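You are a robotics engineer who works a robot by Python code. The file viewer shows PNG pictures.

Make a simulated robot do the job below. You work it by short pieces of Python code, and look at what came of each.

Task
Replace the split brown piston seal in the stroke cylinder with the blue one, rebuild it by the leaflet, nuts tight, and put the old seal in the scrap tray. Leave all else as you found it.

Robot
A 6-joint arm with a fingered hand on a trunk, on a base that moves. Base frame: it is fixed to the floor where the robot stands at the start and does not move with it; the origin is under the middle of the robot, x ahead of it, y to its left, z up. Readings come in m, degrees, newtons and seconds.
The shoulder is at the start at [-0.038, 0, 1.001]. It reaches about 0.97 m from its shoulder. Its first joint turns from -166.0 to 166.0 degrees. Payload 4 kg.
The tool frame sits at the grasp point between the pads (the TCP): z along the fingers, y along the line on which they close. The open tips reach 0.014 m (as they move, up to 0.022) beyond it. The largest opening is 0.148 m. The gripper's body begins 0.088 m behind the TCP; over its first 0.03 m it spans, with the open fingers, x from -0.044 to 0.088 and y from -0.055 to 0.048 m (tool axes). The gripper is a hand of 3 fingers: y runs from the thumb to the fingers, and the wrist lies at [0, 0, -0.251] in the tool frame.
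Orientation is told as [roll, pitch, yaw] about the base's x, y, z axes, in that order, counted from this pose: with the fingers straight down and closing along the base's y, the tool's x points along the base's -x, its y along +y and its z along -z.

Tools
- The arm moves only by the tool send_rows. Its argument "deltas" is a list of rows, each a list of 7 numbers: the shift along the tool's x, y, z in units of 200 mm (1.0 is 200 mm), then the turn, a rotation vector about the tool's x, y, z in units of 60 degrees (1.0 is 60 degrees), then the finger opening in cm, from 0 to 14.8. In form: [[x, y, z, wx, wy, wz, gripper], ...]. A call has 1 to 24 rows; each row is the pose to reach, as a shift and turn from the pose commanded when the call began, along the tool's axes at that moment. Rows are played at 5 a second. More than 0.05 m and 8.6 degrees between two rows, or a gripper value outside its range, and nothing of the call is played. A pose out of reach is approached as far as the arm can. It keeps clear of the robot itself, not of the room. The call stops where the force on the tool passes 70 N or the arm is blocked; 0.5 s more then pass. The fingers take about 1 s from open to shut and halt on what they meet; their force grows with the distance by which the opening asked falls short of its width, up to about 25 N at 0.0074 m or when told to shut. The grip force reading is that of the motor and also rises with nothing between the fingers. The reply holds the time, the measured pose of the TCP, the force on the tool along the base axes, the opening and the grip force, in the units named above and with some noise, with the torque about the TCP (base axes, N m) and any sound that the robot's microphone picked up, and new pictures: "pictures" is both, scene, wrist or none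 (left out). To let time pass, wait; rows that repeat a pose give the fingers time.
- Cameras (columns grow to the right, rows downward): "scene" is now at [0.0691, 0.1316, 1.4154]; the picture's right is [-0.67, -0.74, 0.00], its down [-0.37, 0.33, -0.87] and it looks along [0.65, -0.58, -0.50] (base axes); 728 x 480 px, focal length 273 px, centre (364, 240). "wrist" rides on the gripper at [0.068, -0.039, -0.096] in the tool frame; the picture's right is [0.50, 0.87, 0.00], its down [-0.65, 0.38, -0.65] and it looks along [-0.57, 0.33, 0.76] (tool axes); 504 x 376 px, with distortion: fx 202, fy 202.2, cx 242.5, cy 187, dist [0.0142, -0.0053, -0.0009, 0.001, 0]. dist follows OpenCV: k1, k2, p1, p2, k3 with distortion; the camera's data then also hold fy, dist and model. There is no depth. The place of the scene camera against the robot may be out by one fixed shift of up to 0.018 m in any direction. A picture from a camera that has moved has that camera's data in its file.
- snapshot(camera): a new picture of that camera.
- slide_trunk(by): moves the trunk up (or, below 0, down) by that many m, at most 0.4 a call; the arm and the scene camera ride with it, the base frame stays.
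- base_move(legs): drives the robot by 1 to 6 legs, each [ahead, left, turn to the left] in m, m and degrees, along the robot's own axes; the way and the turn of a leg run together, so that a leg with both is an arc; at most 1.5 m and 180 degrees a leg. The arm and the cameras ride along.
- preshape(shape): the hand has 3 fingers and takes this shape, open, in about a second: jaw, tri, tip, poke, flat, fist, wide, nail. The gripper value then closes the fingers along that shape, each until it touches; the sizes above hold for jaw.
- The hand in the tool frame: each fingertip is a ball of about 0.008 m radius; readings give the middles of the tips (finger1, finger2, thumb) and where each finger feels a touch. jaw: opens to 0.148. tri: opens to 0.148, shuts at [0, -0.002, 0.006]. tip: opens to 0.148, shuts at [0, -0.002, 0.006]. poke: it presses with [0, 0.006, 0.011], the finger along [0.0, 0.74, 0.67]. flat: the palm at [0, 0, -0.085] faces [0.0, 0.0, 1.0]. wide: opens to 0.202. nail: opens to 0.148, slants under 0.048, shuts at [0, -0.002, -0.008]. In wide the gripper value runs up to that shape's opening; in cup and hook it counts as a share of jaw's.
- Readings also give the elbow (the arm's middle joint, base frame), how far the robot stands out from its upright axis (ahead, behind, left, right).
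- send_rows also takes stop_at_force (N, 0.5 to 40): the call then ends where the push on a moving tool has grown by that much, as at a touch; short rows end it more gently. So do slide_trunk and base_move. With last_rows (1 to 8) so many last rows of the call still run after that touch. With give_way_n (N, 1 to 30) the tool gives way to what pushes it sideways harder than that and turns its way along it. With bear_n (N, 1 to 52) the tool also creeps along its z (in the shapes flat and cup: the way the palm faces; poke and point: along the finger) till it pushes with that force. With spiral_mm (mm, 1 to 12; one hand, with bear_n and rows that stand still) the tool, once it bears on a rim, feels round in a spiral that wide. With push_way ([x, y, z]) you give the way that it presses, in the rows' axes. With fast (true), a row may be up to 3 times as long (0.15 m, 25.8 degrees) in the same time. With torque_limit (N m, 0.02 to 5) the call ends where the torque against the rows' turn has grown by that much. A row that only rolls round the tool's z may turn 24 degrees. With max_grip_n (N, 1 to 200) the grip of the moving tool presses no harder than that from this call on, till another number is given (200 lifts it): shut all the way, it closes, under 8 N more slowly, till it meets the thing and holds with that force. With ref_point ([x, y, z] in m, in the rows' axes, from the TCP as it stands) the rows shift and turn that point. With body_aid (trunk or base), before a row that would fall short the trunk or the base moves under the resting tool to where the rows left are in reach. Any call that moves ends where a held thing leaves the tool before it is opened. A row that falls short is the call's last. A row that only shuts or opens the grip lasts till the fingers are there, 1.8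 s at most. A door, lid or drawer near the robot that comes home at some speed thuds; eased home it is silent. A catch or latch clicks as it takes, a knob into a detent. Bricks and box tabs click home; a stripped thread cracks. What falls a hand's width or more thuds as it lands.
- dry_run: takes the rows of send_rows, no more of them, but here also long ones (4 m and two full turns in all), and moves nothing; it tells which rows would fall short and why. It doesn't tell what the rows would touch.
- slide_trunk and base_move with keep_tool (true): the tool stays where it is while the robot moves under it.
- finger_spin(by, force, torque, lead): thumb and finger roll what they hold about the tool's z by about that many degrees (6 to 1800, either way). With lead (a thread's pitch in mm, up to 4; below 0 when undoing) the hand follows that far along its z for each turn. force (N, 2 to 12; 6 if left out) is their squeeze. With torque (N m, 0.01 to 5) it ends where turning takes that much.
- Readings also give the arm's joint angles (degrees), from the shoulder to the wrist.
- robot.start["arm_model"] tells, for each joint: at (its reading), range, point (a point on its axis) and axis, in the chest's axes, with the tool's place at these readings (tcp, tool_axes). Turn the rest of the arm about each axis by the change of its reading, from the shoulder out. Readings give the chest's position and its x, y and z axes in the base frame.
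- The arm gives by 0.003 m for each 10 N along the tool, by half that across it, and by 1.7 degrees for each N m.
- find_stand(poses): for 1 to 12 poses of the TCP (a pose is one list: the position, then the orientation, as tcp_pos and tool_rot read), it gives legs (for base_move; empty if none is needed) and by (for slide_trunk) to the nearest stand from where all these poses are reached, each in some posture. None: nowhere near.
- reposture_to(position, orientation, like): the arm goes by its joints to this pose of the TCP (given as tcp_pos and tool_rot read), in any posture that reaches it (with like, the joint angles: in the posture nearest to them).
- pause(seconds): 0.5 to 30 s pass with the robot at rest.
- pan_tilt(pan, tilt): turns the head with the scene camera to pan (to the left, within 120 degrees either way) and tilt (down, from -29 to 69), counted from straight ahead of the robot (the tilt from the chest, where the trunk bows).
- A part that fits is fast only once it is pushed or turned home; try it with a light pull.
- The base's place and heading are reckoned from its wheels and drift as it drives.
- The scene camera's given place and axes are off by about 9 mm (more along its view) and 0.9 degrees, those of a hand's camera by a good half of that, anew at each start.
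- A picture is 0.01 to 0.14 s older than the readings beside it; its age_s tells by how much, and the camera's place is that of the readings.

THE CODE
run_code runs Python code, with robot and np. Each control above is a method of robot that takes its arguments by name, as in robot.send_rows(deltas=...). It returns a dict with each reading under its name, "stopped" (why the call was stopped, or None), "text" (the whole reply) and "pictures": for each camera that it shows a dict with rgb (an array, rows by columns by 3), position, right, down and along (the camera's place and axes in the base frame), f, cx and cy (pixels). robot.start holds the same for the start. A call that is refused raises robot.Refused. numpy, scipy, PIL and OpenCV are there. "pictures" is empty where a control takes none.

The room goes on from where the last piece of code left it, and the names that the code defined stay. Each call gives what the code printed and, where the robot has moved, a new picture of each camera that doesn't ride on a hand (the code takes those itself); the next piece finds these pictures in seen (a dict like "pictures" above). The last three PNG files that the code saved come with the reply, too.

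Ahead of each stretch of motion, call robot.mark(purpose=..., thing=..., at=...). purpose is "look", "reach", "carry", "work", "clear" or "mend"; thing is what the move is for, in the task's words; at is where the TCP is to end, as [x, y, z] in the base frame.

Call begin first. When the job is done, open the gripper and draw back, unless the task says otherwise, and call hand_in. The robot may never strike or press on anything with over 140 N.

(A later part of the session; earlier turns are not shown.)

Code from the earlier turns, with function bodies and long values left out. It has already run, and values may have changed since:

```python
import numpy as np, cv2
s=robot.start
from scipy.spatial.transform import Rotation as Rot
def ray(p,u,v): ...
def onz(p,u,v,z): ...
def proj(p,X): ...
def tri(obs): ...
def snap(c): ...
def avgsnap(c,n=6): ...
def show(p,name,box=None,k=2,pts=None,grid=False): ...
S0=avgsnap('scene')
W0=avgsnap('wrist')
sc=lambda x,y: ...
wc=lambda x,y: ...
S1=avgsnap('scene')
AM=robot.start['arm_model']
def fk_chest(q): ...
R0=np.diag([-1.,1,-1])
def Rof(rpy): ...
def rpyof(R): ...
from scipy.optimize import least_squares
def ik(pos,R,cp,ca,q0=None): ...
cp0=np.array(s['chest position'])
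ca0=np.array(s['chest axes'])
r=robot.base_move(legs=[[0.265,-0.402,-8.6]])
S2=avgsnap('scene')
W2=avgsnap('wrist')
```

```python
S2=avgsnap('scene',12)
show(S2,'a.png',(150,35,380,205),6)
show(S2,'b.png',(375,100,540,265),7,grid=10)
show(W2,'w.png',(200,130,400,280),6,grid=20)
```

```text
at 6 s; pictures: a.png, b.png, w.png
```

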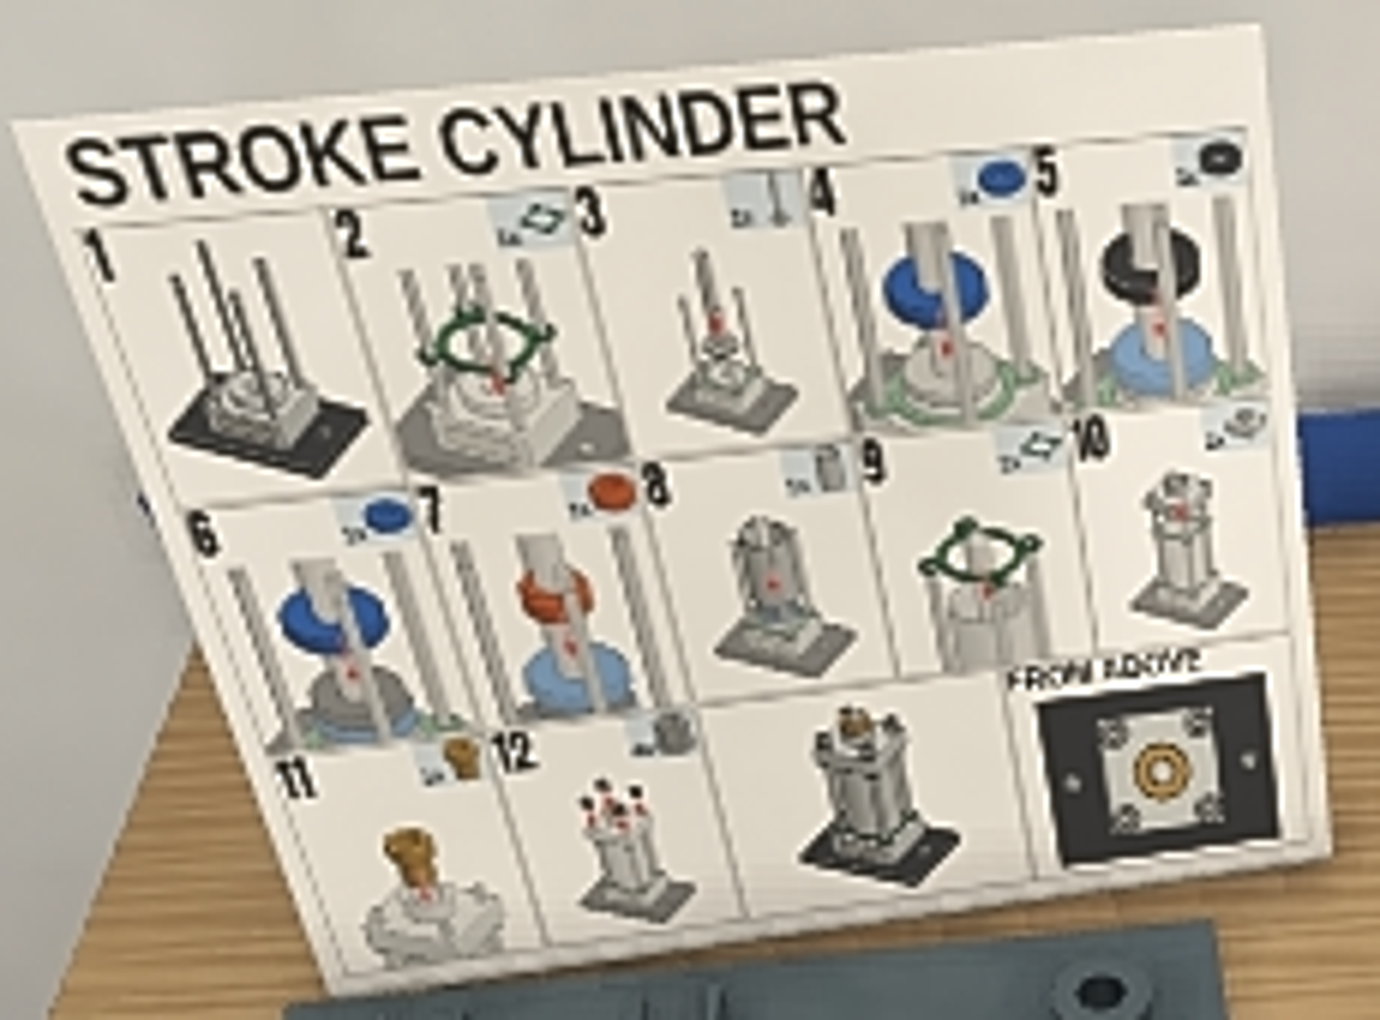

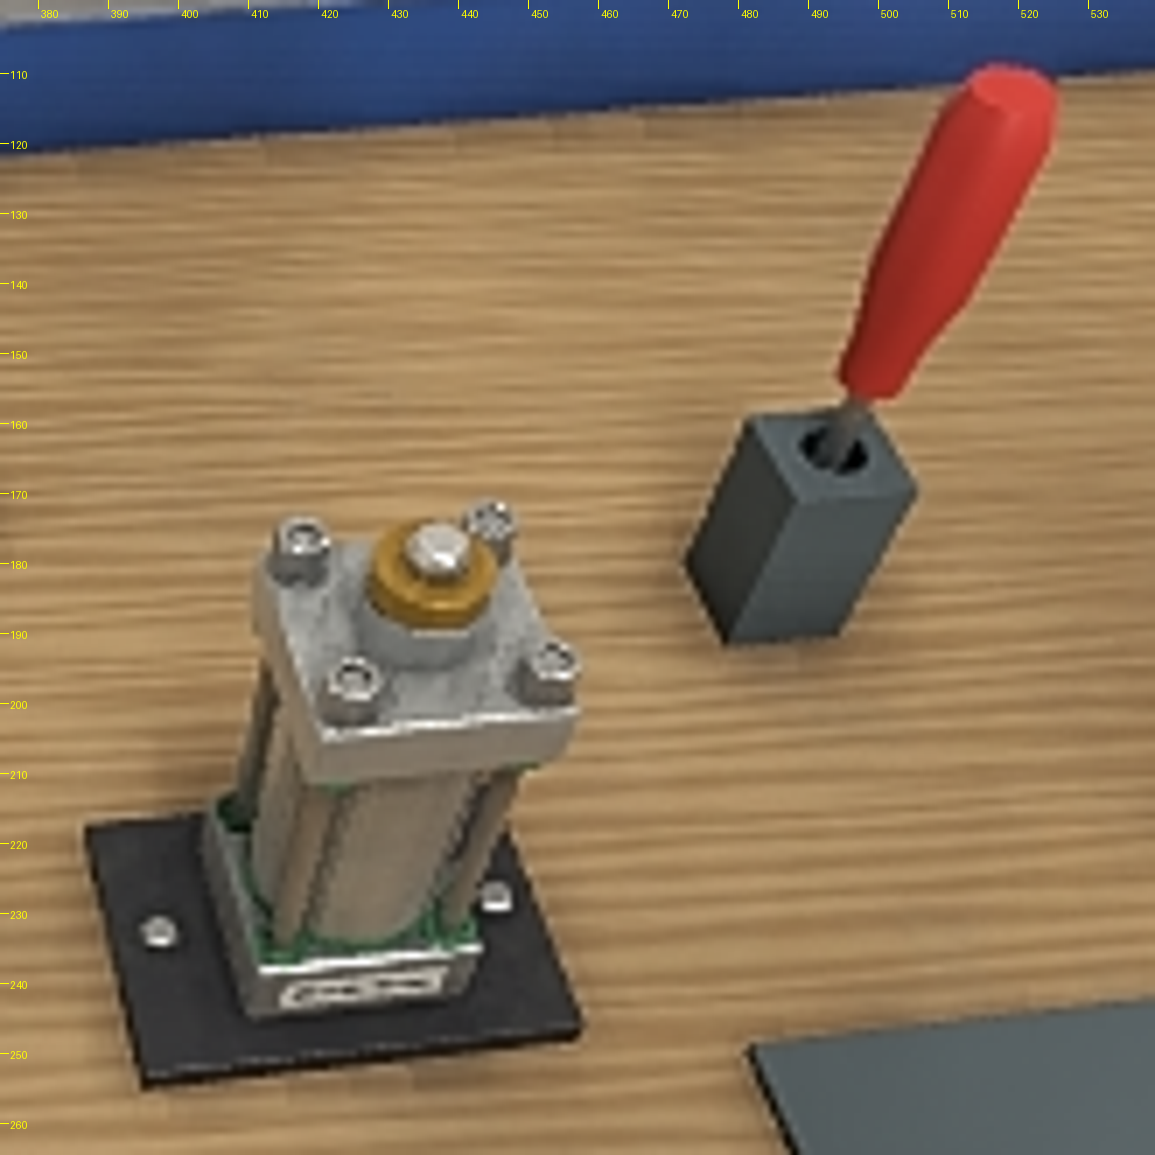

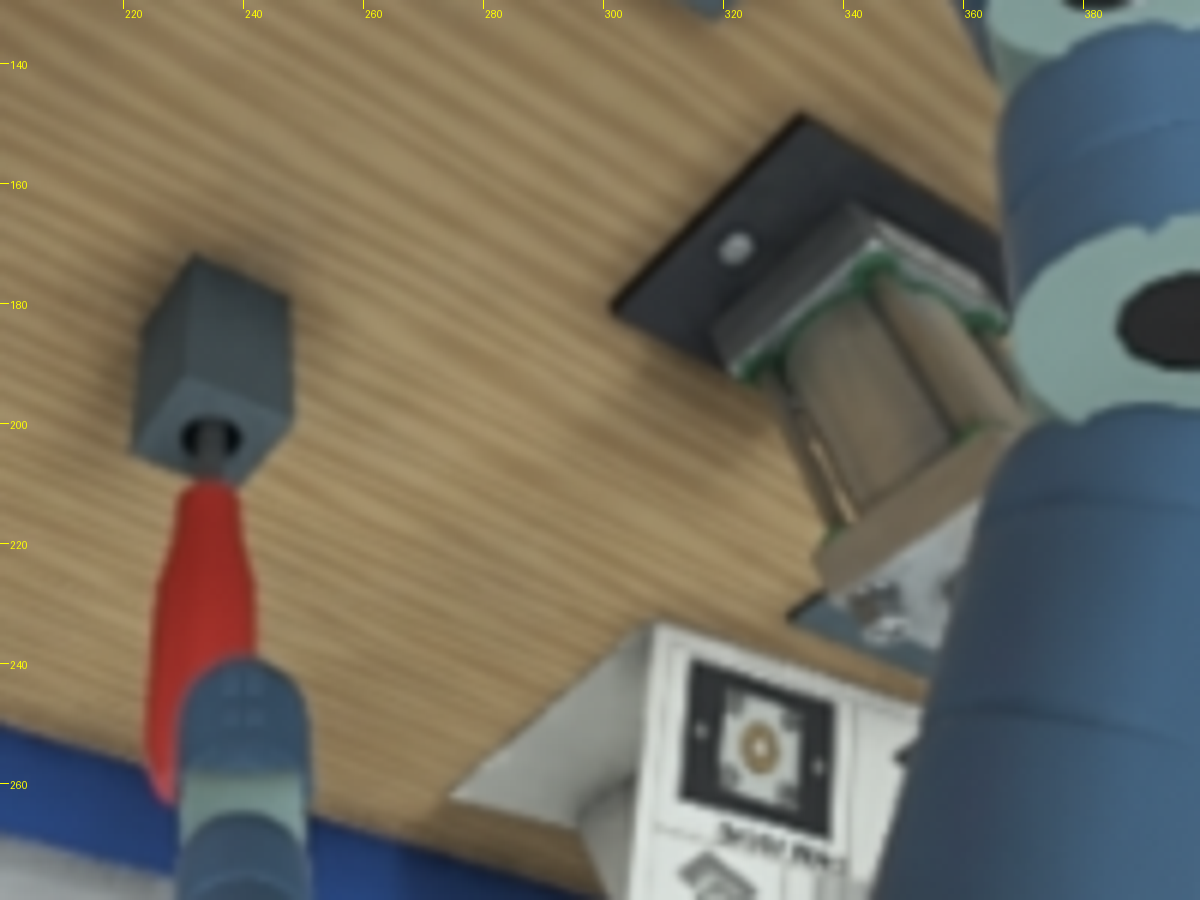

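```python
b_=lambda x,y:(375+x/7-.5,100+y/7-.5)
w_=lambda x,y:(200+x/6-.5,130+y/6-.5)
pairs={'plateFR':(b_(581,1025),w_(800,118)),'bolt':(b_(497,895),w_(736,249)),'blockhole':(b_(835,450),w_(212,438)),'blockFLb':(b_(726,645),w_(290,298)),'blockFRb':(b_(838,635),w_(195,254)),'blockFRt':(b_(917,490),w_(190,378)),
'baseFRt':(b_(480,946),w_(876,241)),'nutBR':(b_(490,519),w_(885,628)),'smBL':((482,249),wc(640,267)),'smFL':((492,273.5),wc(686,212)),'smFR':((582,262),wc(495,73)),'smBR':((568,238.5),wc(456,150)),'matFR':((368.5,299),wc(873,319))}
for n,(a,b) in pairs.items(): print(n,*tri([(S2,*a),(W2,*b)]))
print('tips in scene',proj(S2,[np.array(r['tcp_pos'])+Rof(r['tool_rot'])@np.array(t) for t in r['fingertips']]))
show(S2,'a.png',(560,60,728,280),5,grid=20,pts=[np.array(r['tcp_pos'])+Rof(r['tool_rot'])@np.array(t) for t in r['fingertips']])
show(W2,'w.png',(40,70,440,300),3,grid=20,pts=[np.array(r['tcp_pos'])+Rof(r['tool_rot'])@np.array(t) for t in r['fingertips']])
```

```text
plateFR [ 0.5806 -0.5293  0.8658] [0.0068, 0.0068]
bolt [ 0.63   -0.5216  0.8741] [0.0066, 0.0066]
blockhole [ 0.7353 -0.6833  0.933 ] [0.0068, 0.0068]
blockFLb [ 0.7185 -0.6593  0.8633] [0.0066, 0.0066]
blockFRb [ 0.7112 -0.7009  0.8642] [0.0062, 0.0062]
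blockFRt [ 0.7109 -0.6999  0.9326] [0.006, 0.006]
baseFRt [ 0.5995 -0.4955  0.8957] [0.0071, 0.0071]
nutBR [ 0.6599 -0.4956  1.0126] [0.0068, 0.0068]
smBL [ 0.5593 -0.5768  0.8667] [0.0055, 0.0055]
smFL [ 0.5019 -0.5686  0.8625] [0.005, 0.005]
smFR [ 0.4716 -0.7631  0.8684] [0.0037, 0.0037]
smBR [ 0.5284 -0.7731  0.8714] [0.005, 0.005]
matFR [ 0.5212 -0.3058  0.8589] [0.0058, 0.0058]
tips in scene [[686.5701 186.9866]
 [612.9294 123.3736]
 [721.7018 144.6146]]
at 6 s; pictures: a.png, w.png
```

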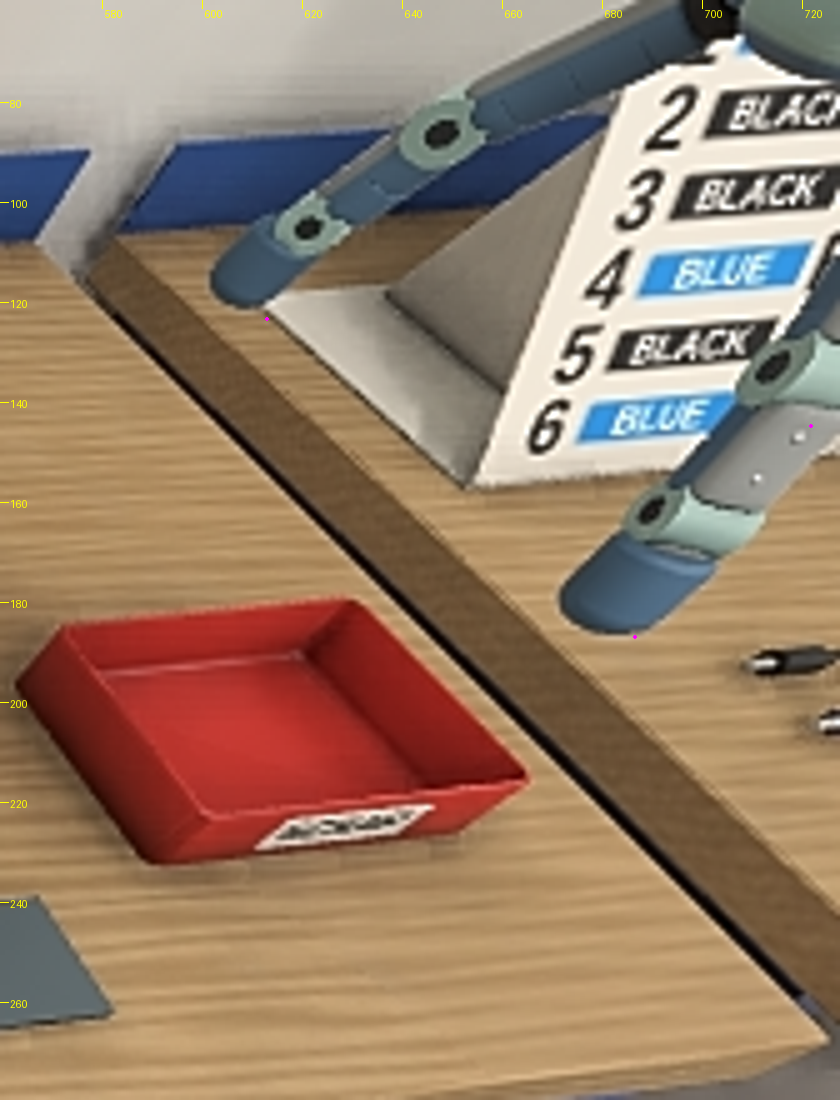

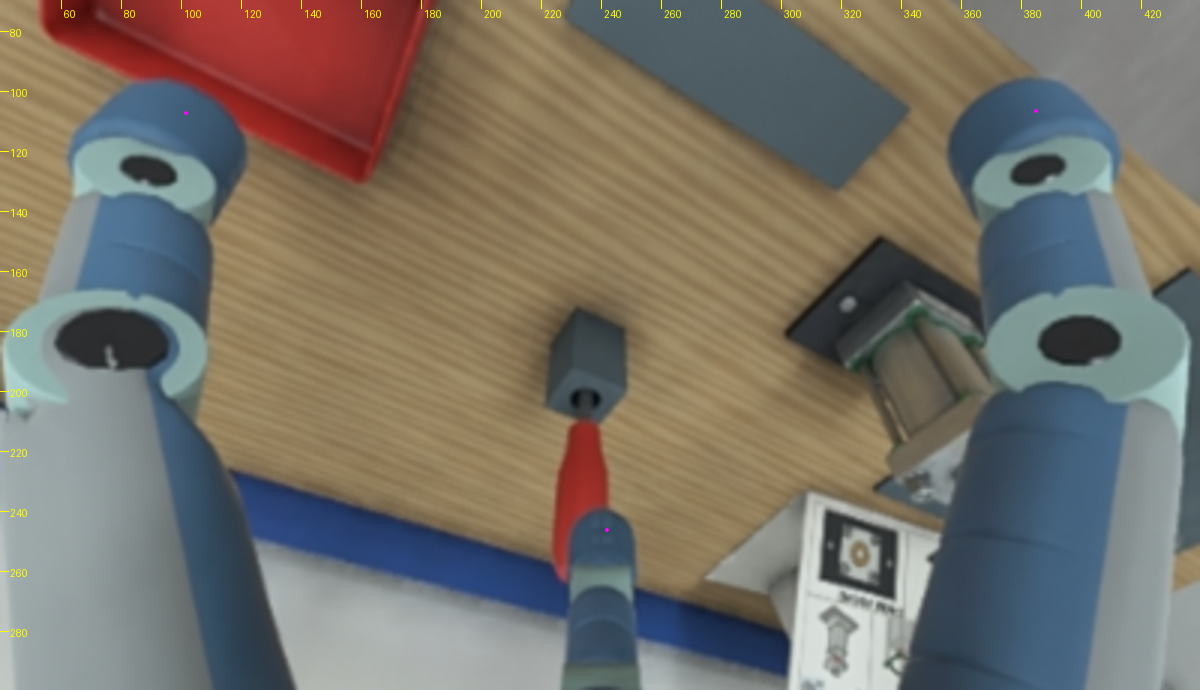

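```python
def state():
    global LAST
    return LAST
LAST=r
def tpose(rr): return np.array(rr['tcp_pos'],float),Rof(rr['tool_rot'])
def camR(p): 
    M=np.stack([p['right'],p['down'],p['along']],1);U,_,Vt=np.linalg.svd(M);return U@Vt
CAL={'wrist':np.zeros(6),'scene':np.zeros(6)}
def kind(p): return 'wrist' if 'dist' in p else 'scene'
def cor(p,c=None):
    # corrected camera: offsets in the camera's own axes
    if p.get('cor'): return p
    c=CAL[kind(p)] if c is None else c
    R=camR(p);q=dict(p);q['position']=np.array(p['position'])+R@c[:3]
    R2=R@Rot.from_rotvec(c[3:]).as_matrix();q['right'],q['down'],q['along']=R2.T;q['cor']=True
    return q
OBS=[]   # (pic,name,u,v,sigma)
KNOWN=[] # (pic,X,u,v,sigma)
for n,(a,b) in pairs.items():
    OBS+= [(S2,n,*a,0.7),(W2,n,*b,0.7)]
t,Rt=tpose(r);tips=[t+Rt@np.array(x) for x in r['fingertips']]
KNOWN+=[(S2,tips[0],680.5,179,1.5),(S2,tips[1],608,115.8,1.2),(W2,tips[2],94.5,111,2),(W2,tips[0],384,110,2),(W2,tips[1],240.3,248,1.2)]
def ba(extra=None,verbose=True):
    names=sorted({o[1] for o in OBS});names=[n for n in names if sum(o[1]==n for o in OBS)>1]
    X0=np.array([tri([(cor(p),u,v) for p,m,u,v,sg in OBS if m==n])[0] for n in names]);ix={n:i for i,n in enumerate(names)}
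    ob=[o for o in OBS if o[1] in ix]
    def f(x):
        C={'wrist':x[:6],'scene':x[6:12]};X=x[12:].reshape(-1,3);res=[];cc={}
        def g(p):
            if id(p) not in cc: cc[id(p)]=cor(p,C[kind(p)])
            return cc[id(p)]
        for p,n,u,v,sg in ob: res+=list((proj(g(p),X[ix[n]])[0]-(u,v))/sg)
        for p,P,u,v,sg in KNOWN: res+=list((proj(g(p),P)[0]-(u,v))/sg)
        res+=list(x[:3]/.004)+list(x[3:6]/np.radians(.5))+list(x[6:9]/.012)+list(x[9:12]/np.radians(.8))
        if extra: res+=list(extra({n:X[i] for n,i in ix.items()}))
        return np.array(res)
    o=least_squares(f,np.r_[CAL['wrist'],CAL['scene'],X0.ravel()],x_scale=.001,loss='soft_l1')
    CAL['wrist']=o.x[:6];CAL['scene']=o.x[6:12]
    P={n:o.x[12:].reshape(-1,3)[i] for n,i in ix.items()}
    if verbose:
        sd=np.sqrt(np.diag(np.linalg.inv(o.jac.T@o.jac)))
        for k,sl in (('wrist',0),('scene',6)): print(k,CAL[k][:3]*1e3,np.degrees(CAL[k][3:]),'sd',sd[sl:sl+3]*1e3,np.degrees(sd[sl+3:sl+6]))
        rs=f(o.x);print('rms',np.sqrt(np.mean(rs**2)))
        for i,oo in enumerate(ob):
            if np.linalg.norm(rs[2*i:2*i+2])>2.5: print('bad',kind(oo[0]),oo[1],oo[2:4],rs[2*i:2*i+2]*oo[4])
        for n in names: print(n,P[n])
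    return P
P=ba(lambda P:[(P[a][2]-P['matFR'][2])/.001 for a in('smBL','smFL','smFR','smBR')]+[(P['blockFLb'][2]-P['blockFRb'][2])/.001,(P['blockFLb'][2]+.002-P['matFR'][2])/.001])
def onaxis(p,u,v,xy):
    o,d=ray(p,u,v);t=((np.array(xy[:2])-o[:2])@d[:2])/(d[:2]@d[:2]);return o+t*d
print('driver top',onaxis(cor(S2),518.6,112.3,P['blockhole']),'handle bottom',onaxis(cor(S2),498.5,153,P['blockhole']))
zn=P['nutBR'][2];N=[onz(cor(S2),*b_(*a),zn) for a in[(303,537),(490,519),(555,660),(353,680)]];print(np.array(N));c=np.mean(N,0)
print('rod top',onaxis(cor(S2),*b_(440,545),c),c)
```

```text
wrist [ 0.178  -2.3637  0.8104] [-0.2527  0.4962  0.3415] sd [1.3949 1.1818 1.1037] [0.3811 0.4303 0.3252]
scene [24.3682  4.4972  9.1903] [-0.3591 -0.5476  0.0035] sd [6.7193 4.1346 7.0744] [0.3844 0.6022 0.3837]
rms 0.4717031616526277
baseFRt [ 0.5874 -0.5021  0.905 ]
blockFLb [ 0.7028 -0.6597  0.8716]
blockFRb [ 0.6962 -0.6999  0.8716]
blockFRt [ 0.6957 -0.6996  0.9379]
blockhole [ 0.7189 -0.6836  0.9386]
bolt [ 0.617  -0.5271  0.8838]
matFR [ 0.511  -0.3203  0.8736]
nutBR [ 0.6457 -0.5042  1.0174]
plateFR [ 0.5693 -0.5342  0.8757]
smBL [ 0.5497 -0.5799  0.8741]
smBR [ 0.5212 -0.7706  0.874 ]
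smFL [ 0.4938 -0.5719  0.8732]
smFR [ 0.4661 -0.7605  0.8735]
driver top [ 0.7191 -0.6834  1.0637] handle bottom [ 0.7198 -0.6827  0.9687]
[[ 0.6538 -0.4552  1.0174]
 [ 0.6463 -0.5044  1.0174]
 [ 0.5956 -0.4975  1.0174]
 [ 0.6034 -0.4474  1.0174]]
rod top [ 0.6247 -0.4762  1.0347] [ 0.6248 -0.4761  1.0174]
at 6 s; pictures: none, as the robot has not moved
```

```python
from scipy.spatial.transform import Slerp
CMD={'p':np.array(r['tcp_pos'],float),'R':Rof(r['tool_rot']),'g':14.8}
LOG=[]
def brief(rr):
    keys=['time_s','tcp_pos','tool_rot','wrist_force','wrist_torque','width','finger_force','fingertips','joint angles']
    print('stopped:',rr['stopped'],'|',' '.join(f"{k}={rr[k]}" for k in keys if k in rr))
    ex=[l for l in rr['text'].split('\n') if l.split(':')[0] not in keys+['shape','elbow','trunk travel left (down, up)','robot x, y, heading','stands out','chest position','chest axes','head pan, tilt']]
    if ex: print('   ',' | '.join(ex))
def resync(rr):
    CMD['p'],CMD['R']=tpose(rr)
def send(poses,pictures=None,quiet=False,**kw):
    # poses: list of (p,R,g) in the base frame
    global LAST
    p0,Rc=CMD['p'],CMD['R'];rows=[]
    for p,R,g in poses:
        rows.append([*(Rc.T@(np.array(p)-p0)/.2),*(np.degrees(Rot.from_matrix(Rc.T@R).as_rotvec())/60),float(g)])
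    rows=[[float(x) for x in rw] for rw in rows]
    if pictures: kw['pictures']=pictures
    rr=robot.send_rows(deltas=rows,**kw);LAST=rr;LOG.append(rr['text'])
    CMD['g']=poses[-1][2]
    if rr['stopped'] or 'bear_n' in kw or 'give_way_n' in kw: resync(rr)
    else:
        CMD['p'],CMD['R']=np.array(poses[-1][0],float),poses[-1][1]
    if not quiet: brief(rr)
    return rr
def YR(yaw): return Rof([0,0,yaw])
def plan(wps,v=0.2,w=36,blend=0.03,nmin=2,gspan=(0,1),rspan=(0,1),R=None,g=None):
    # smooth path through points wps (corners rounded), orientation R and grip g blended along it
    P=[CMD['p']]+[np.array(x,float) for x in wps];pts=[P[0]]
    for i in range(1,len(P)-1):
        a=P[i-1]-P[i];b=P[i+1]-P[i];la,lb=np.linalg.norm(a),np.linalg.norm(b)
        bl=blend[i-1] if isinstance(blend,(list,tuple)) else blend
        A=P[i]+a/la*min(bl,la*(.5 if i>1 else 1));B=P[i]+b/lb*min(bl,lb*(.5 if i<len(P)-2 else 1))
        pts+=[(1-t)**2*A+2*t*(1-t)*P[i]+t*t*B for t in np.linspace(0,1,12)]
    pts=np.array(pts+[P[-1]]);sl=np.r_[0,np.cumsum(np.linalg.norm(np.diff(pts,axis=0),axis=1))];L=sl[-1]
    R=CMD['R'] if R is None else (YR(R) if np.isscalar(R) else R);g=CMD['g'] if g is None else g
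    rv=Rot.from_matrix(R@CMD['R'].T).as_rotvec();ang=np.degrees(np.linalg.norm(rv))
    cl=lambda s,sp:np.clip((s-sp[0])/(sp[1]-sp[0]),0,1)
    def ease(t,a=.25):
        vm=1/(1-a)
        return vm*t*t/(2*a) if t<a else (1-vm*(1-t)**2/(2*a) if t>1-a else vm*(t-a/2))
    n=max(nmin,int(np.ceil(max(L/(v*.2),ang/(rspan[1]-rspan[0])/(w*.2))/.75)))
    out=[]
    for k in range(1,n+1):
        s=ease(k/n);p=np.array([np.interp(s*L,sl,pts[:,j]) for j in range(3)]) if L>1e-9 else P[-1]
        out.append((p,Rot.from_rotvec(rv*cl(s,rspan)).as_matrix()@CMD['R'],CMD['g']+(g-CMD['g'])*cl(s,gspan)))
    return out
def go(wps,R=None,g=None,v=.2,w=36,blend=.03,nmin=2,gspan=(0,1),rspan=(0,1),hold=0,**kw):
    ps=plan(wps,v,w,blend,nmin,gspan,rspan,R,g);ps+=[ps[-1]]*hold
    while ps:
        rr=send(ps[:24],**({**kw,'quiet':True} if len(ps)>24 else kw));ps=ps[24:]
        if rr['stopped']:
            if ps: brief(rr)
            break
    return rr
robot.mark(purpose='reach',thing='nut driver',at=[0.719,-0.684,1.035])
r=go([[0.719,-0.6836,1.105]],R=-50,g=7.0)
W3=avgsnap('wrist');S3=avgsnap('scene');r3=r
show(W3,'w.png',k=2,grid=50)
```

```text
stopped: None | time_s=7.9 tcp_pos=[0.7187, -0.6839, 1.104] tool_rot=[-0.2, 0.0, -50.3] wrist_force=[-0.1, 0.4, -0.2] wrist_torque=[-0.02, 0.0, 0.0] width=0.0671 finger_force=0.0 fingertips=[[0.0343, 0.0205, 0.006], [-0.0352, 0.0209, 0.0066], [0.0, -0.0431, 0.0063]] joint angles=[21.1, 26.2, 0.0, 46.6, 3.9, 96.8, -68.4]
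    joints allow a turn about the tool's z of: [240.0, -100.0]
at 8 s; pictures: scene, w.png
```

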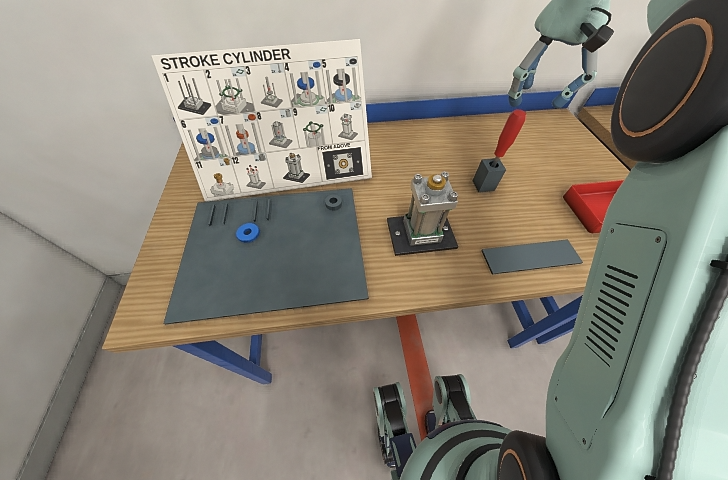

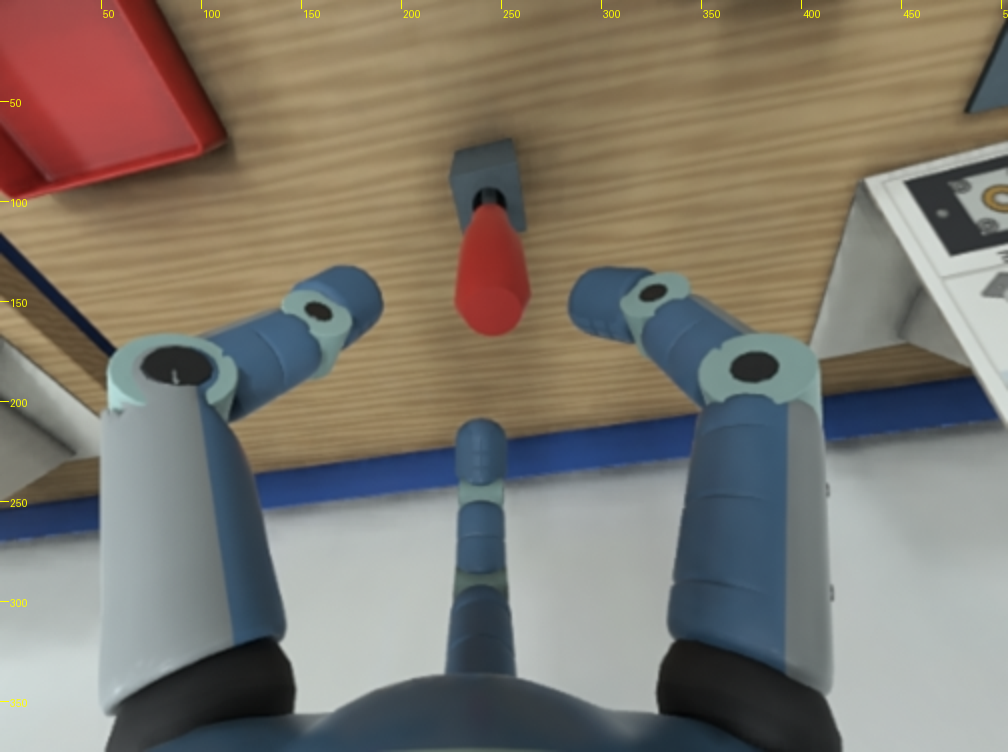

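```python
def tipsW(rr):
    t,R=tpose(rr);return [t+R@np.array(x) for x in rr['fingertips']]
ax=[[0.719,-0.6836,z] for z in (0.9386,1.0637)]
show(cor(W3),'w.png',(150,55,330,235),7,grid=10,pts=tipsW(r3)+ax)
show(cor(S3),'a.png',(465,0,625,200),6,grid=10,pts=tipsW(r3)+ax)
print({k:v for k,v in S3.items() if k!='rgb'},r3['chest position'])
```

```text
{'position': array([ 0.3249, -0.2367,  1.3691]), 'right': array([-0.2823, -0.9593,  0.    ]), 'down': array([-0.7863,  0.2314, -0.5729]), 'along': array([ 0.5496, -0.1617, -0.8196]), 'f': 272.7, 'cx': 364.0, 'cy': 240.0, 'age_s': 0.013} [0.1594, -0.4111, 1.0067]
at 8 s; pictures: w.png, a.png
```

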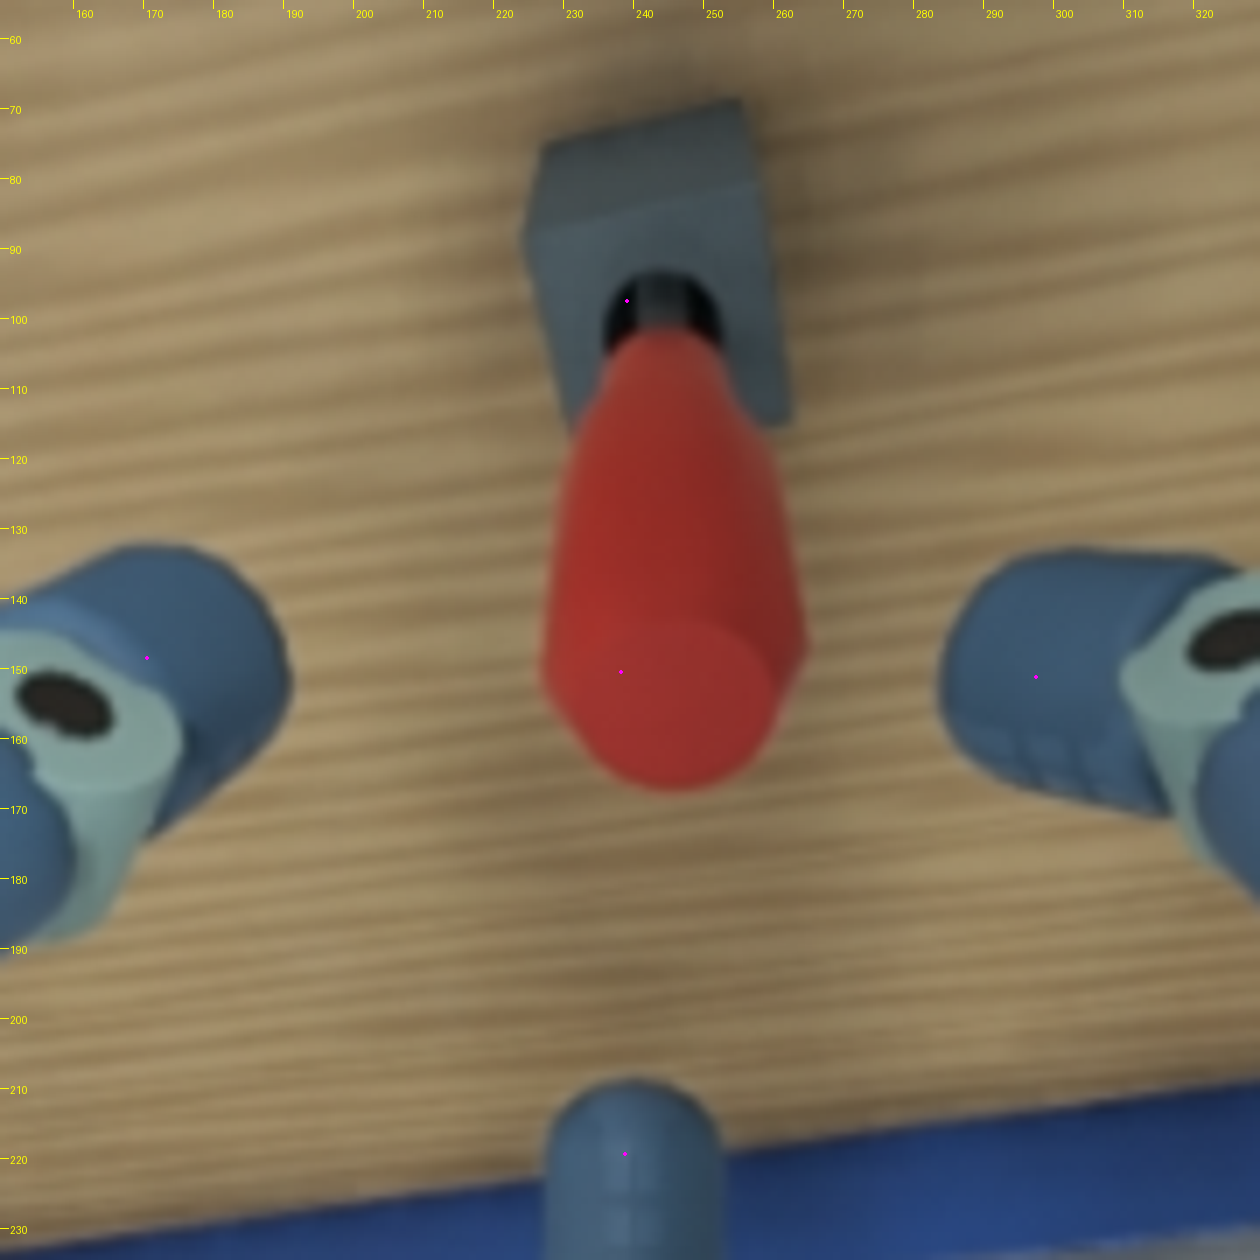

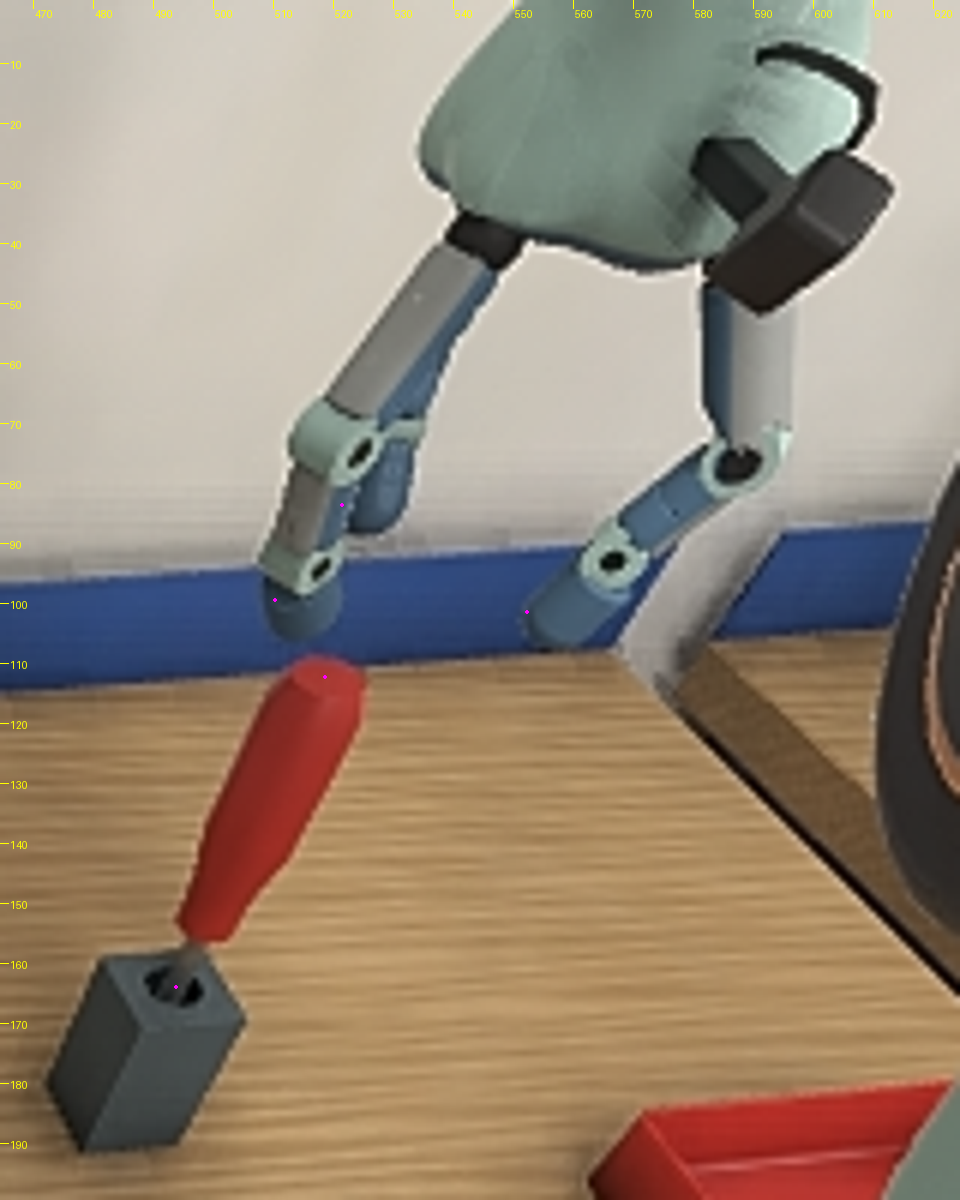

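```python
def px(box,k): return lambda x,y:(box[0]+x/k-.5,box[1]+y/k-.5)
f=px((150,55),7)
T=tipsW(r3)
KNOWN+=[(W3,T[2],173.5,150,1.5),(W3,T[0],301,150.5,1.5),(W3,T[1],240.2,221.4,1.0),(S3,T[0],514.7,100.2,.8),(S3,T[1],527,83.5,.8),(S3,T[2],557,102.3,.8)]
OBS+=[(W3,'blockhole',244.3,102.3,.7),(W3,'blockFLb',*f(541,146),.7),(W3,'blockBLb',*f(740,98),.7),(S2,'blockBLb',*b_(683,563),.7),(W3,'blockFLt',*f(521,238),.7),(S2,'blockFLt',*b_(796,500),.7),(W2,'blockFLt',*w_(295,420),.8),
      (W3,'drvtop',*f(673,705),.7),(S2,'drvtop',518.6,112.3,.5),(W3,'matBR',483,56,.8),(S2,'matBR',352.3,188.3,.6),(W2,'matBR',*w_(786,616),.7)]
def ex(P): return [(P[a][2]-P['matFR'][2])/.0007 for a in('smBL','smFL','smFR','smBR','matBR')]+[(P['blockFLb'][2]-P[a][2])/.0005 for a in('blockFRb','blockBLb')]+[(P['blockFLb'][2]+.002-P['matFR'][2])/.001]
P=ba(ex)
```

```text
wrist [-0.3868 -2.5808  0.4465] [-0.1494  0.32    0.6014] sd [0.9803 0.8202 1.0128] [0.245  0.3039 0.2928]
scene [10.4949  4.2931  3.0303] [-0.6726 -0.2284 -0.0083] sd [4.6791 4.2328 4.7065] [0.3527 0.4461 0.309 ]
rms 4.7494045035719985
bad scene blockFLb (478.2142857142857, 191.64285714285714) [ 3.7695 -2.1782]
bad wrist blockFLb (247.83333333333334, 179.16666666666666) [-5.7049  0.0593]
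bad wrist blockFLb (226.78571428571428, 75.35714285714286) [19.3119 -0.6224]
bad scene blockBLb (472.07142857142856, 179.92857142857144) [ 4.8022 11.3873]
bad wrist blockFLt (223.92857142857144, 88.5) [25.8621 -0.1008]
bad wrist blockFLt (248.66666666666666, 199.5) [-6.04   -0.9058]
baseFRt [ 0.5917 -0.4967  0.8968]
blockBLb [ 0.7111 -0.6556  0.8629]
blockFLb [ 0.7132 -0.6714  0.8629]
blockFLt [ 0.7173 -0.6692  0.9218]
blockFRb [ 0.702  -0.6999  0.8629]
blockFRt [ 0.7021 -0.6996  0.9304]
blockhole [ 0.7276 -0.6819  0.9303]
bolt [ 0.6218 -0.5225  0.8749]
drvtop [ 0.7258 -0.681   1.0607]
matBR [ 0.8079 -0.3544  0.8656]
matFR [ 0.5141 -0.3101  0.8654]
nutBR [ 0.6522 -0.4987  1.0117]
plateFR [ 0.5728 -0.5296  0.867 ]
smBL [ 0.5524 -0.5764  0.8657]
smBR [ 0.5223 -0.7718  0.8657]
smFL [ 0.4952 -0.5682  0.8652]
smFR [ 0.4658 -0.7611  0.8655]
at 8 s; pictures: none, as the robot has not moved
```

```python
OBS=[o for o in OBS if not(o[0] is W3 and o[1] in('blockFLb','blockBLb','blockFLt')) and o[1]!='blockBLb']
OBS+=[(W3,'blockFRb',*f(541,146),.7),(W3,'blockFLb',*f(740,98),.7),(W3,'blockFRt',*f(521,238),.7),(W3,'blockFLt',*f(760,180),1),(W3,'blockBLt',*f(793,424),.7),(S2,'blockBLt',*b_(746,416),.7)]
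def ex(P): return [(P[a][2]-P['matFR'][2])/.0007 for a in('smBL','smFL','smFR','smBR','matBR')]+[(P['blockFLb'][2]-P[a][2])/.0005 for a in('blockFRb',)]+[(P['blockFLb'][2]+.002-P['matFR'][2])/.001]
P=ba(ex)
```

```text
wrist [-0.752  -2.6124  0.1257] [-0.2688  0.413   0.2915] sd [0.7954 0.7974 0.9155] [0.2267 0.2182 0.2388]
scene [15.3718  5.4877 -0.6439] [-0.6758 -0.8287 -0.1568] sd [4.5463 3.9408 4.4487] [0.3311 0.4135 0.2955]
rms 0.645976296305861
baseFRt [ 0.5914 -0.496   0.8961]
blockBLt [ 0.7534 -0.6638  0.9285]
blockFLb [ 0.7107 -0.6573  0.8614]
blockFLt [ 0.7104 -0.6576  0.9287]
blockFRb [ 0.7044 -0.6993  0.8613]
blockFRt [ 0.7043 -0.6993  0.929 ]
blockhole [ 0.7283 -0.6818  0.9297]
bolt [ 0.622  -0.5216  0.874 ]
drvtop [ 0.7269 -0.6815  1.0593]
matBR [ 0.808  -0.3525  0.8638]
matFR [ 0.5128 -0.3092  0.8637]
nutBR [ 0.6515 -0.498   1.0119]
plateFR [ 0.5728 -0.529   0.866 ]
smBL [ 0.5527 -0.5759  0.864 ]
smBR [ 0.5237 -0.7721  0.8639]
smFL [ 0.4951 -0.5681  0.8636]
smFR [ 0.4668 -0.7617  0.8638]
at 8 s; pictures: none, as the robot has not moved
```

```python
DRV=np.array([0.7273,-0.6816,1.022])
robot.mark(purpose='reach',thing='nut driver',at=DRV.tolist())
r=go([[DRV[0],DRV[1],1.07],DRV],g=4.2,v=.12,gspan=(.4,1))
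r=send([(CMD['p'],CMD['R'],0)]*2)
W4=avgsnap('wrist');r4=r
show(cor(W4),'w.png',(140,40,340,270),5,grid=10,pts=tipsW(r))
print(r['text'])
```

```text
stopped: None | time_s=9.4 tcp_pos=[0.7287, -0.6806, 1.0204] tool_rot=[-0.2, 0.0, -50.2] wrist_force=[-0.1, 1.3, -0.5] wrist_torque=[-0.03, 0.03, 0.0] width=0.0413 finger_force=0.0 fingertips=[[0.0201, 0.0121, 0.0032], [-0.0199, 0.0123, 0.0044], [-0.0008, -0.026, 0.0047]] joint angles=[19.8, 26.0, 0.0, 60.7, 3.7, 82.8, -68.1]
    joints allow a turn about the tool's z of: [240.0, -100.0]
stopped: None | time_s=11.2 tcp_pos=[0.7287, -0.6808, 1.0202] tool_rot=[-0.2, 0.1, -50.2] wrist_force=[-0.1, -0.6, -0.5] wrist_torque=[-0.02, -0.01, 0.0] width=0.0283 finger_force=17.6 fingertips=[[0.0201, 0.0121, 0.0032], [-0.0164, 0.0088, 0.0054], [0.0, -0.0177, 0.0052]] joint angles=[19.8, 26.0, 0.0, 60.7, 3.7, 82.8, -68.1]
    mean force: [-0.14, -0.04, 0.19] | touch: [[0.0169, 0.0089, 0.0038], [-0.011, 0.0068, 0.0049], [0.0002, -0.0127, 0.0047]] | joints allow a turn about the tool's z of: [240.0, -100.0]
time_s: 11.2
tcp_pos: [0.7287, -0.6808, 1.0202]
tool_rot: [-0.2, 0.1, -50.2]
wrist_force: [-0.1, -0.6, -0.5]
mean force: [-0.14, -0.04, 0.19]
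wrist_torque: [-0.02, -0.01, 0.0]
width: 0.0283
finger_force: 17.6
shape: jaw
fingertips: [[0.0201, 0.0121, 0.0032], [-0.0164, 0.0088, 0.0054], [0.0, -0.0177, 0.0052]]
touch: [[0.0169, 0.0089, 0.0038], [-0.011, 0.0068, 0.0049], [0.0002, -0.0127, 0.0047]]
joint angles: [19.8, 26.0, 0.0, 60.7, 3.7, 82.8, -68.1]
elbow: [0.4236, -0.5179, 1.2779]
joints allow a turn about the tool's z of: [240.0, -100.0]
trunk travel left (down, up): [-0.15, 0.167]
robot x, y, heading: [0.2246, -0.4209, -8.2]
stands out: [0.597, 0.316, 0.344, 0.26]
chest position: [0.1595, -0.4112, 1.0067]
chest axes: [[0.9702, -0.1423, -0.1961], [0.1451, 0.9894, 0.0], [0.194, -0.0285, 0.9806]]
head pan, tilt: [-8.1, 55.0]
at 11 s; pictures: scene, w.png
```

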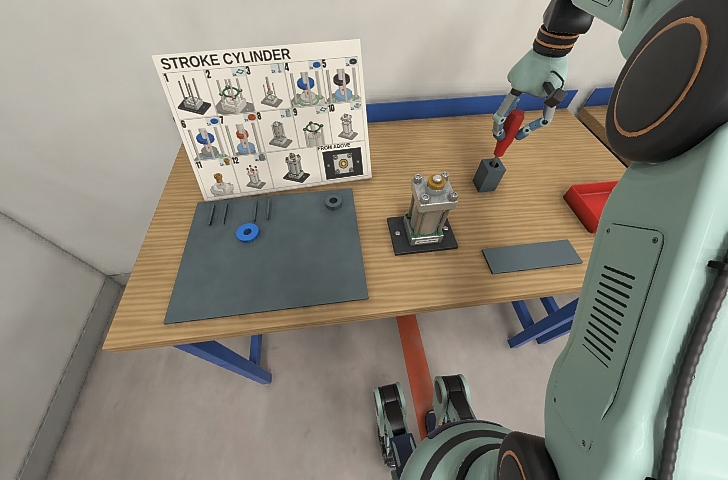

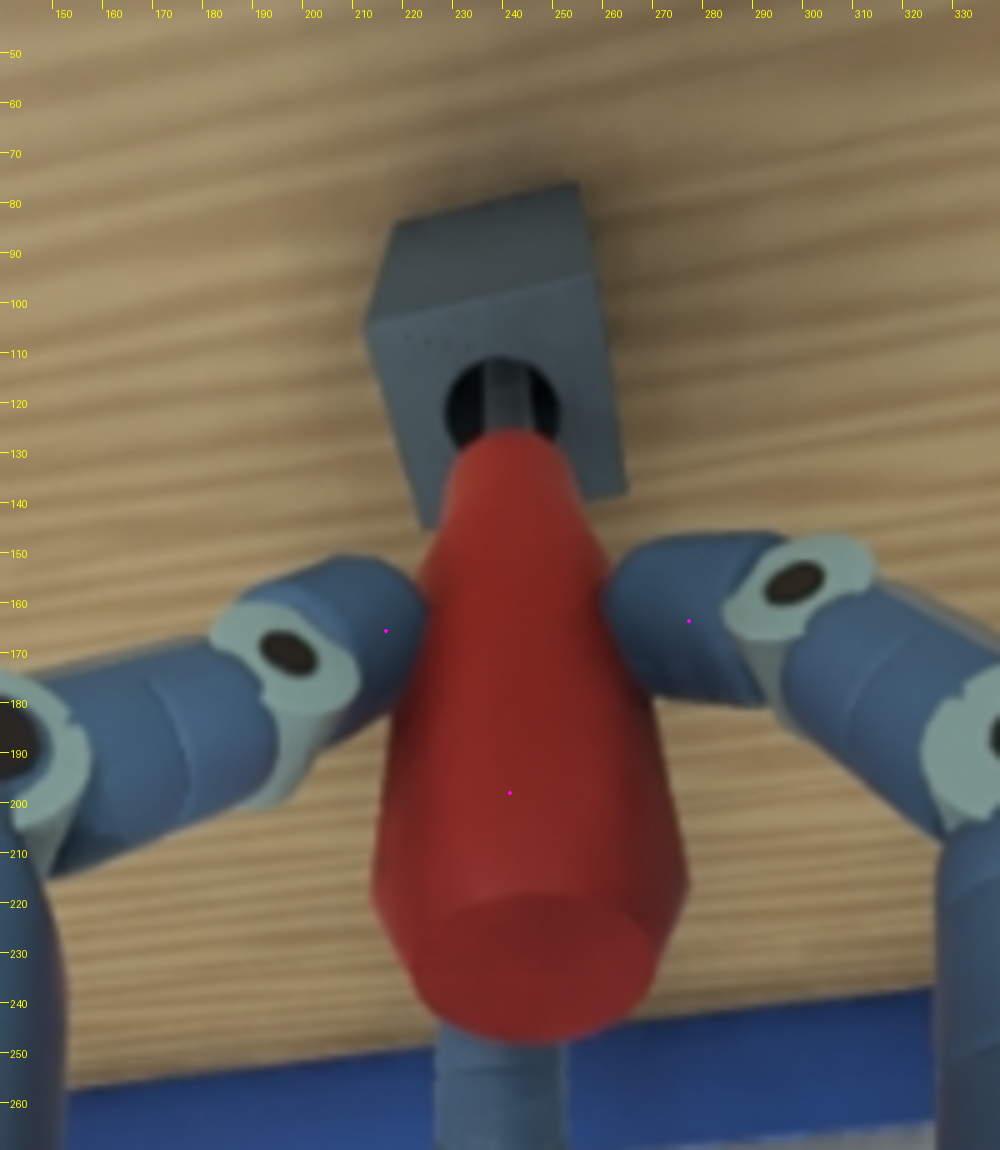

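```python
resync(r);DRVHOME=(CMD['p'].copy(),CMD['R'].copy())
robot.mark(purpose='carry',thing='nut driver to the back right nut',at=[0.652,-0.498,1.187])
p=CMD['p']
r=go([[p[0],p[1],1.15],[0.68,-0.57,1.195],[0.652,-0.498,1.187]],R=-60,v=.18,blend=[.04,.04],rspan=(.35,1))
W5=avgsnap('wrist');S5=avgsnap('scene');r5=r
show(cor(W5),'w.png',(150,20,350,220),6,grid=10)
show(cor(S5),'a.png',(395,30,535,230),6,grid=10,pts=tipsW(r))
```

```text
stopped: None | time_s=14.3 tcp_pos=[0.6504, -0.4986, 1.1862] tool_rot=[0.2, -0.3, -59.7] wrist_force=[-0.4, 0.3, -1.8] wrist_torque=[0.02, 0.02, -0.02] width=0.0283 finger_force=24.9 fingertips=[[0.0197, 0.0106, 0.0041], [-0.0156, 0.0083, 0.0043], [0.001, -0.0182, 0.004]] joint angles=[2.2, 3.0, 0.0, 68.0, 0.5, 97.3, -40.8]
    touch: [[0.0155, 0.0091, 0.0045], [-0.0115, 0.0063, 0.0046], [0.0004, -0.0122, 0.0056]] | joints allow a turn about the tool's z of: [210.0, -130.0]
at 14 s; pictures: scene, w.png, a.png
```

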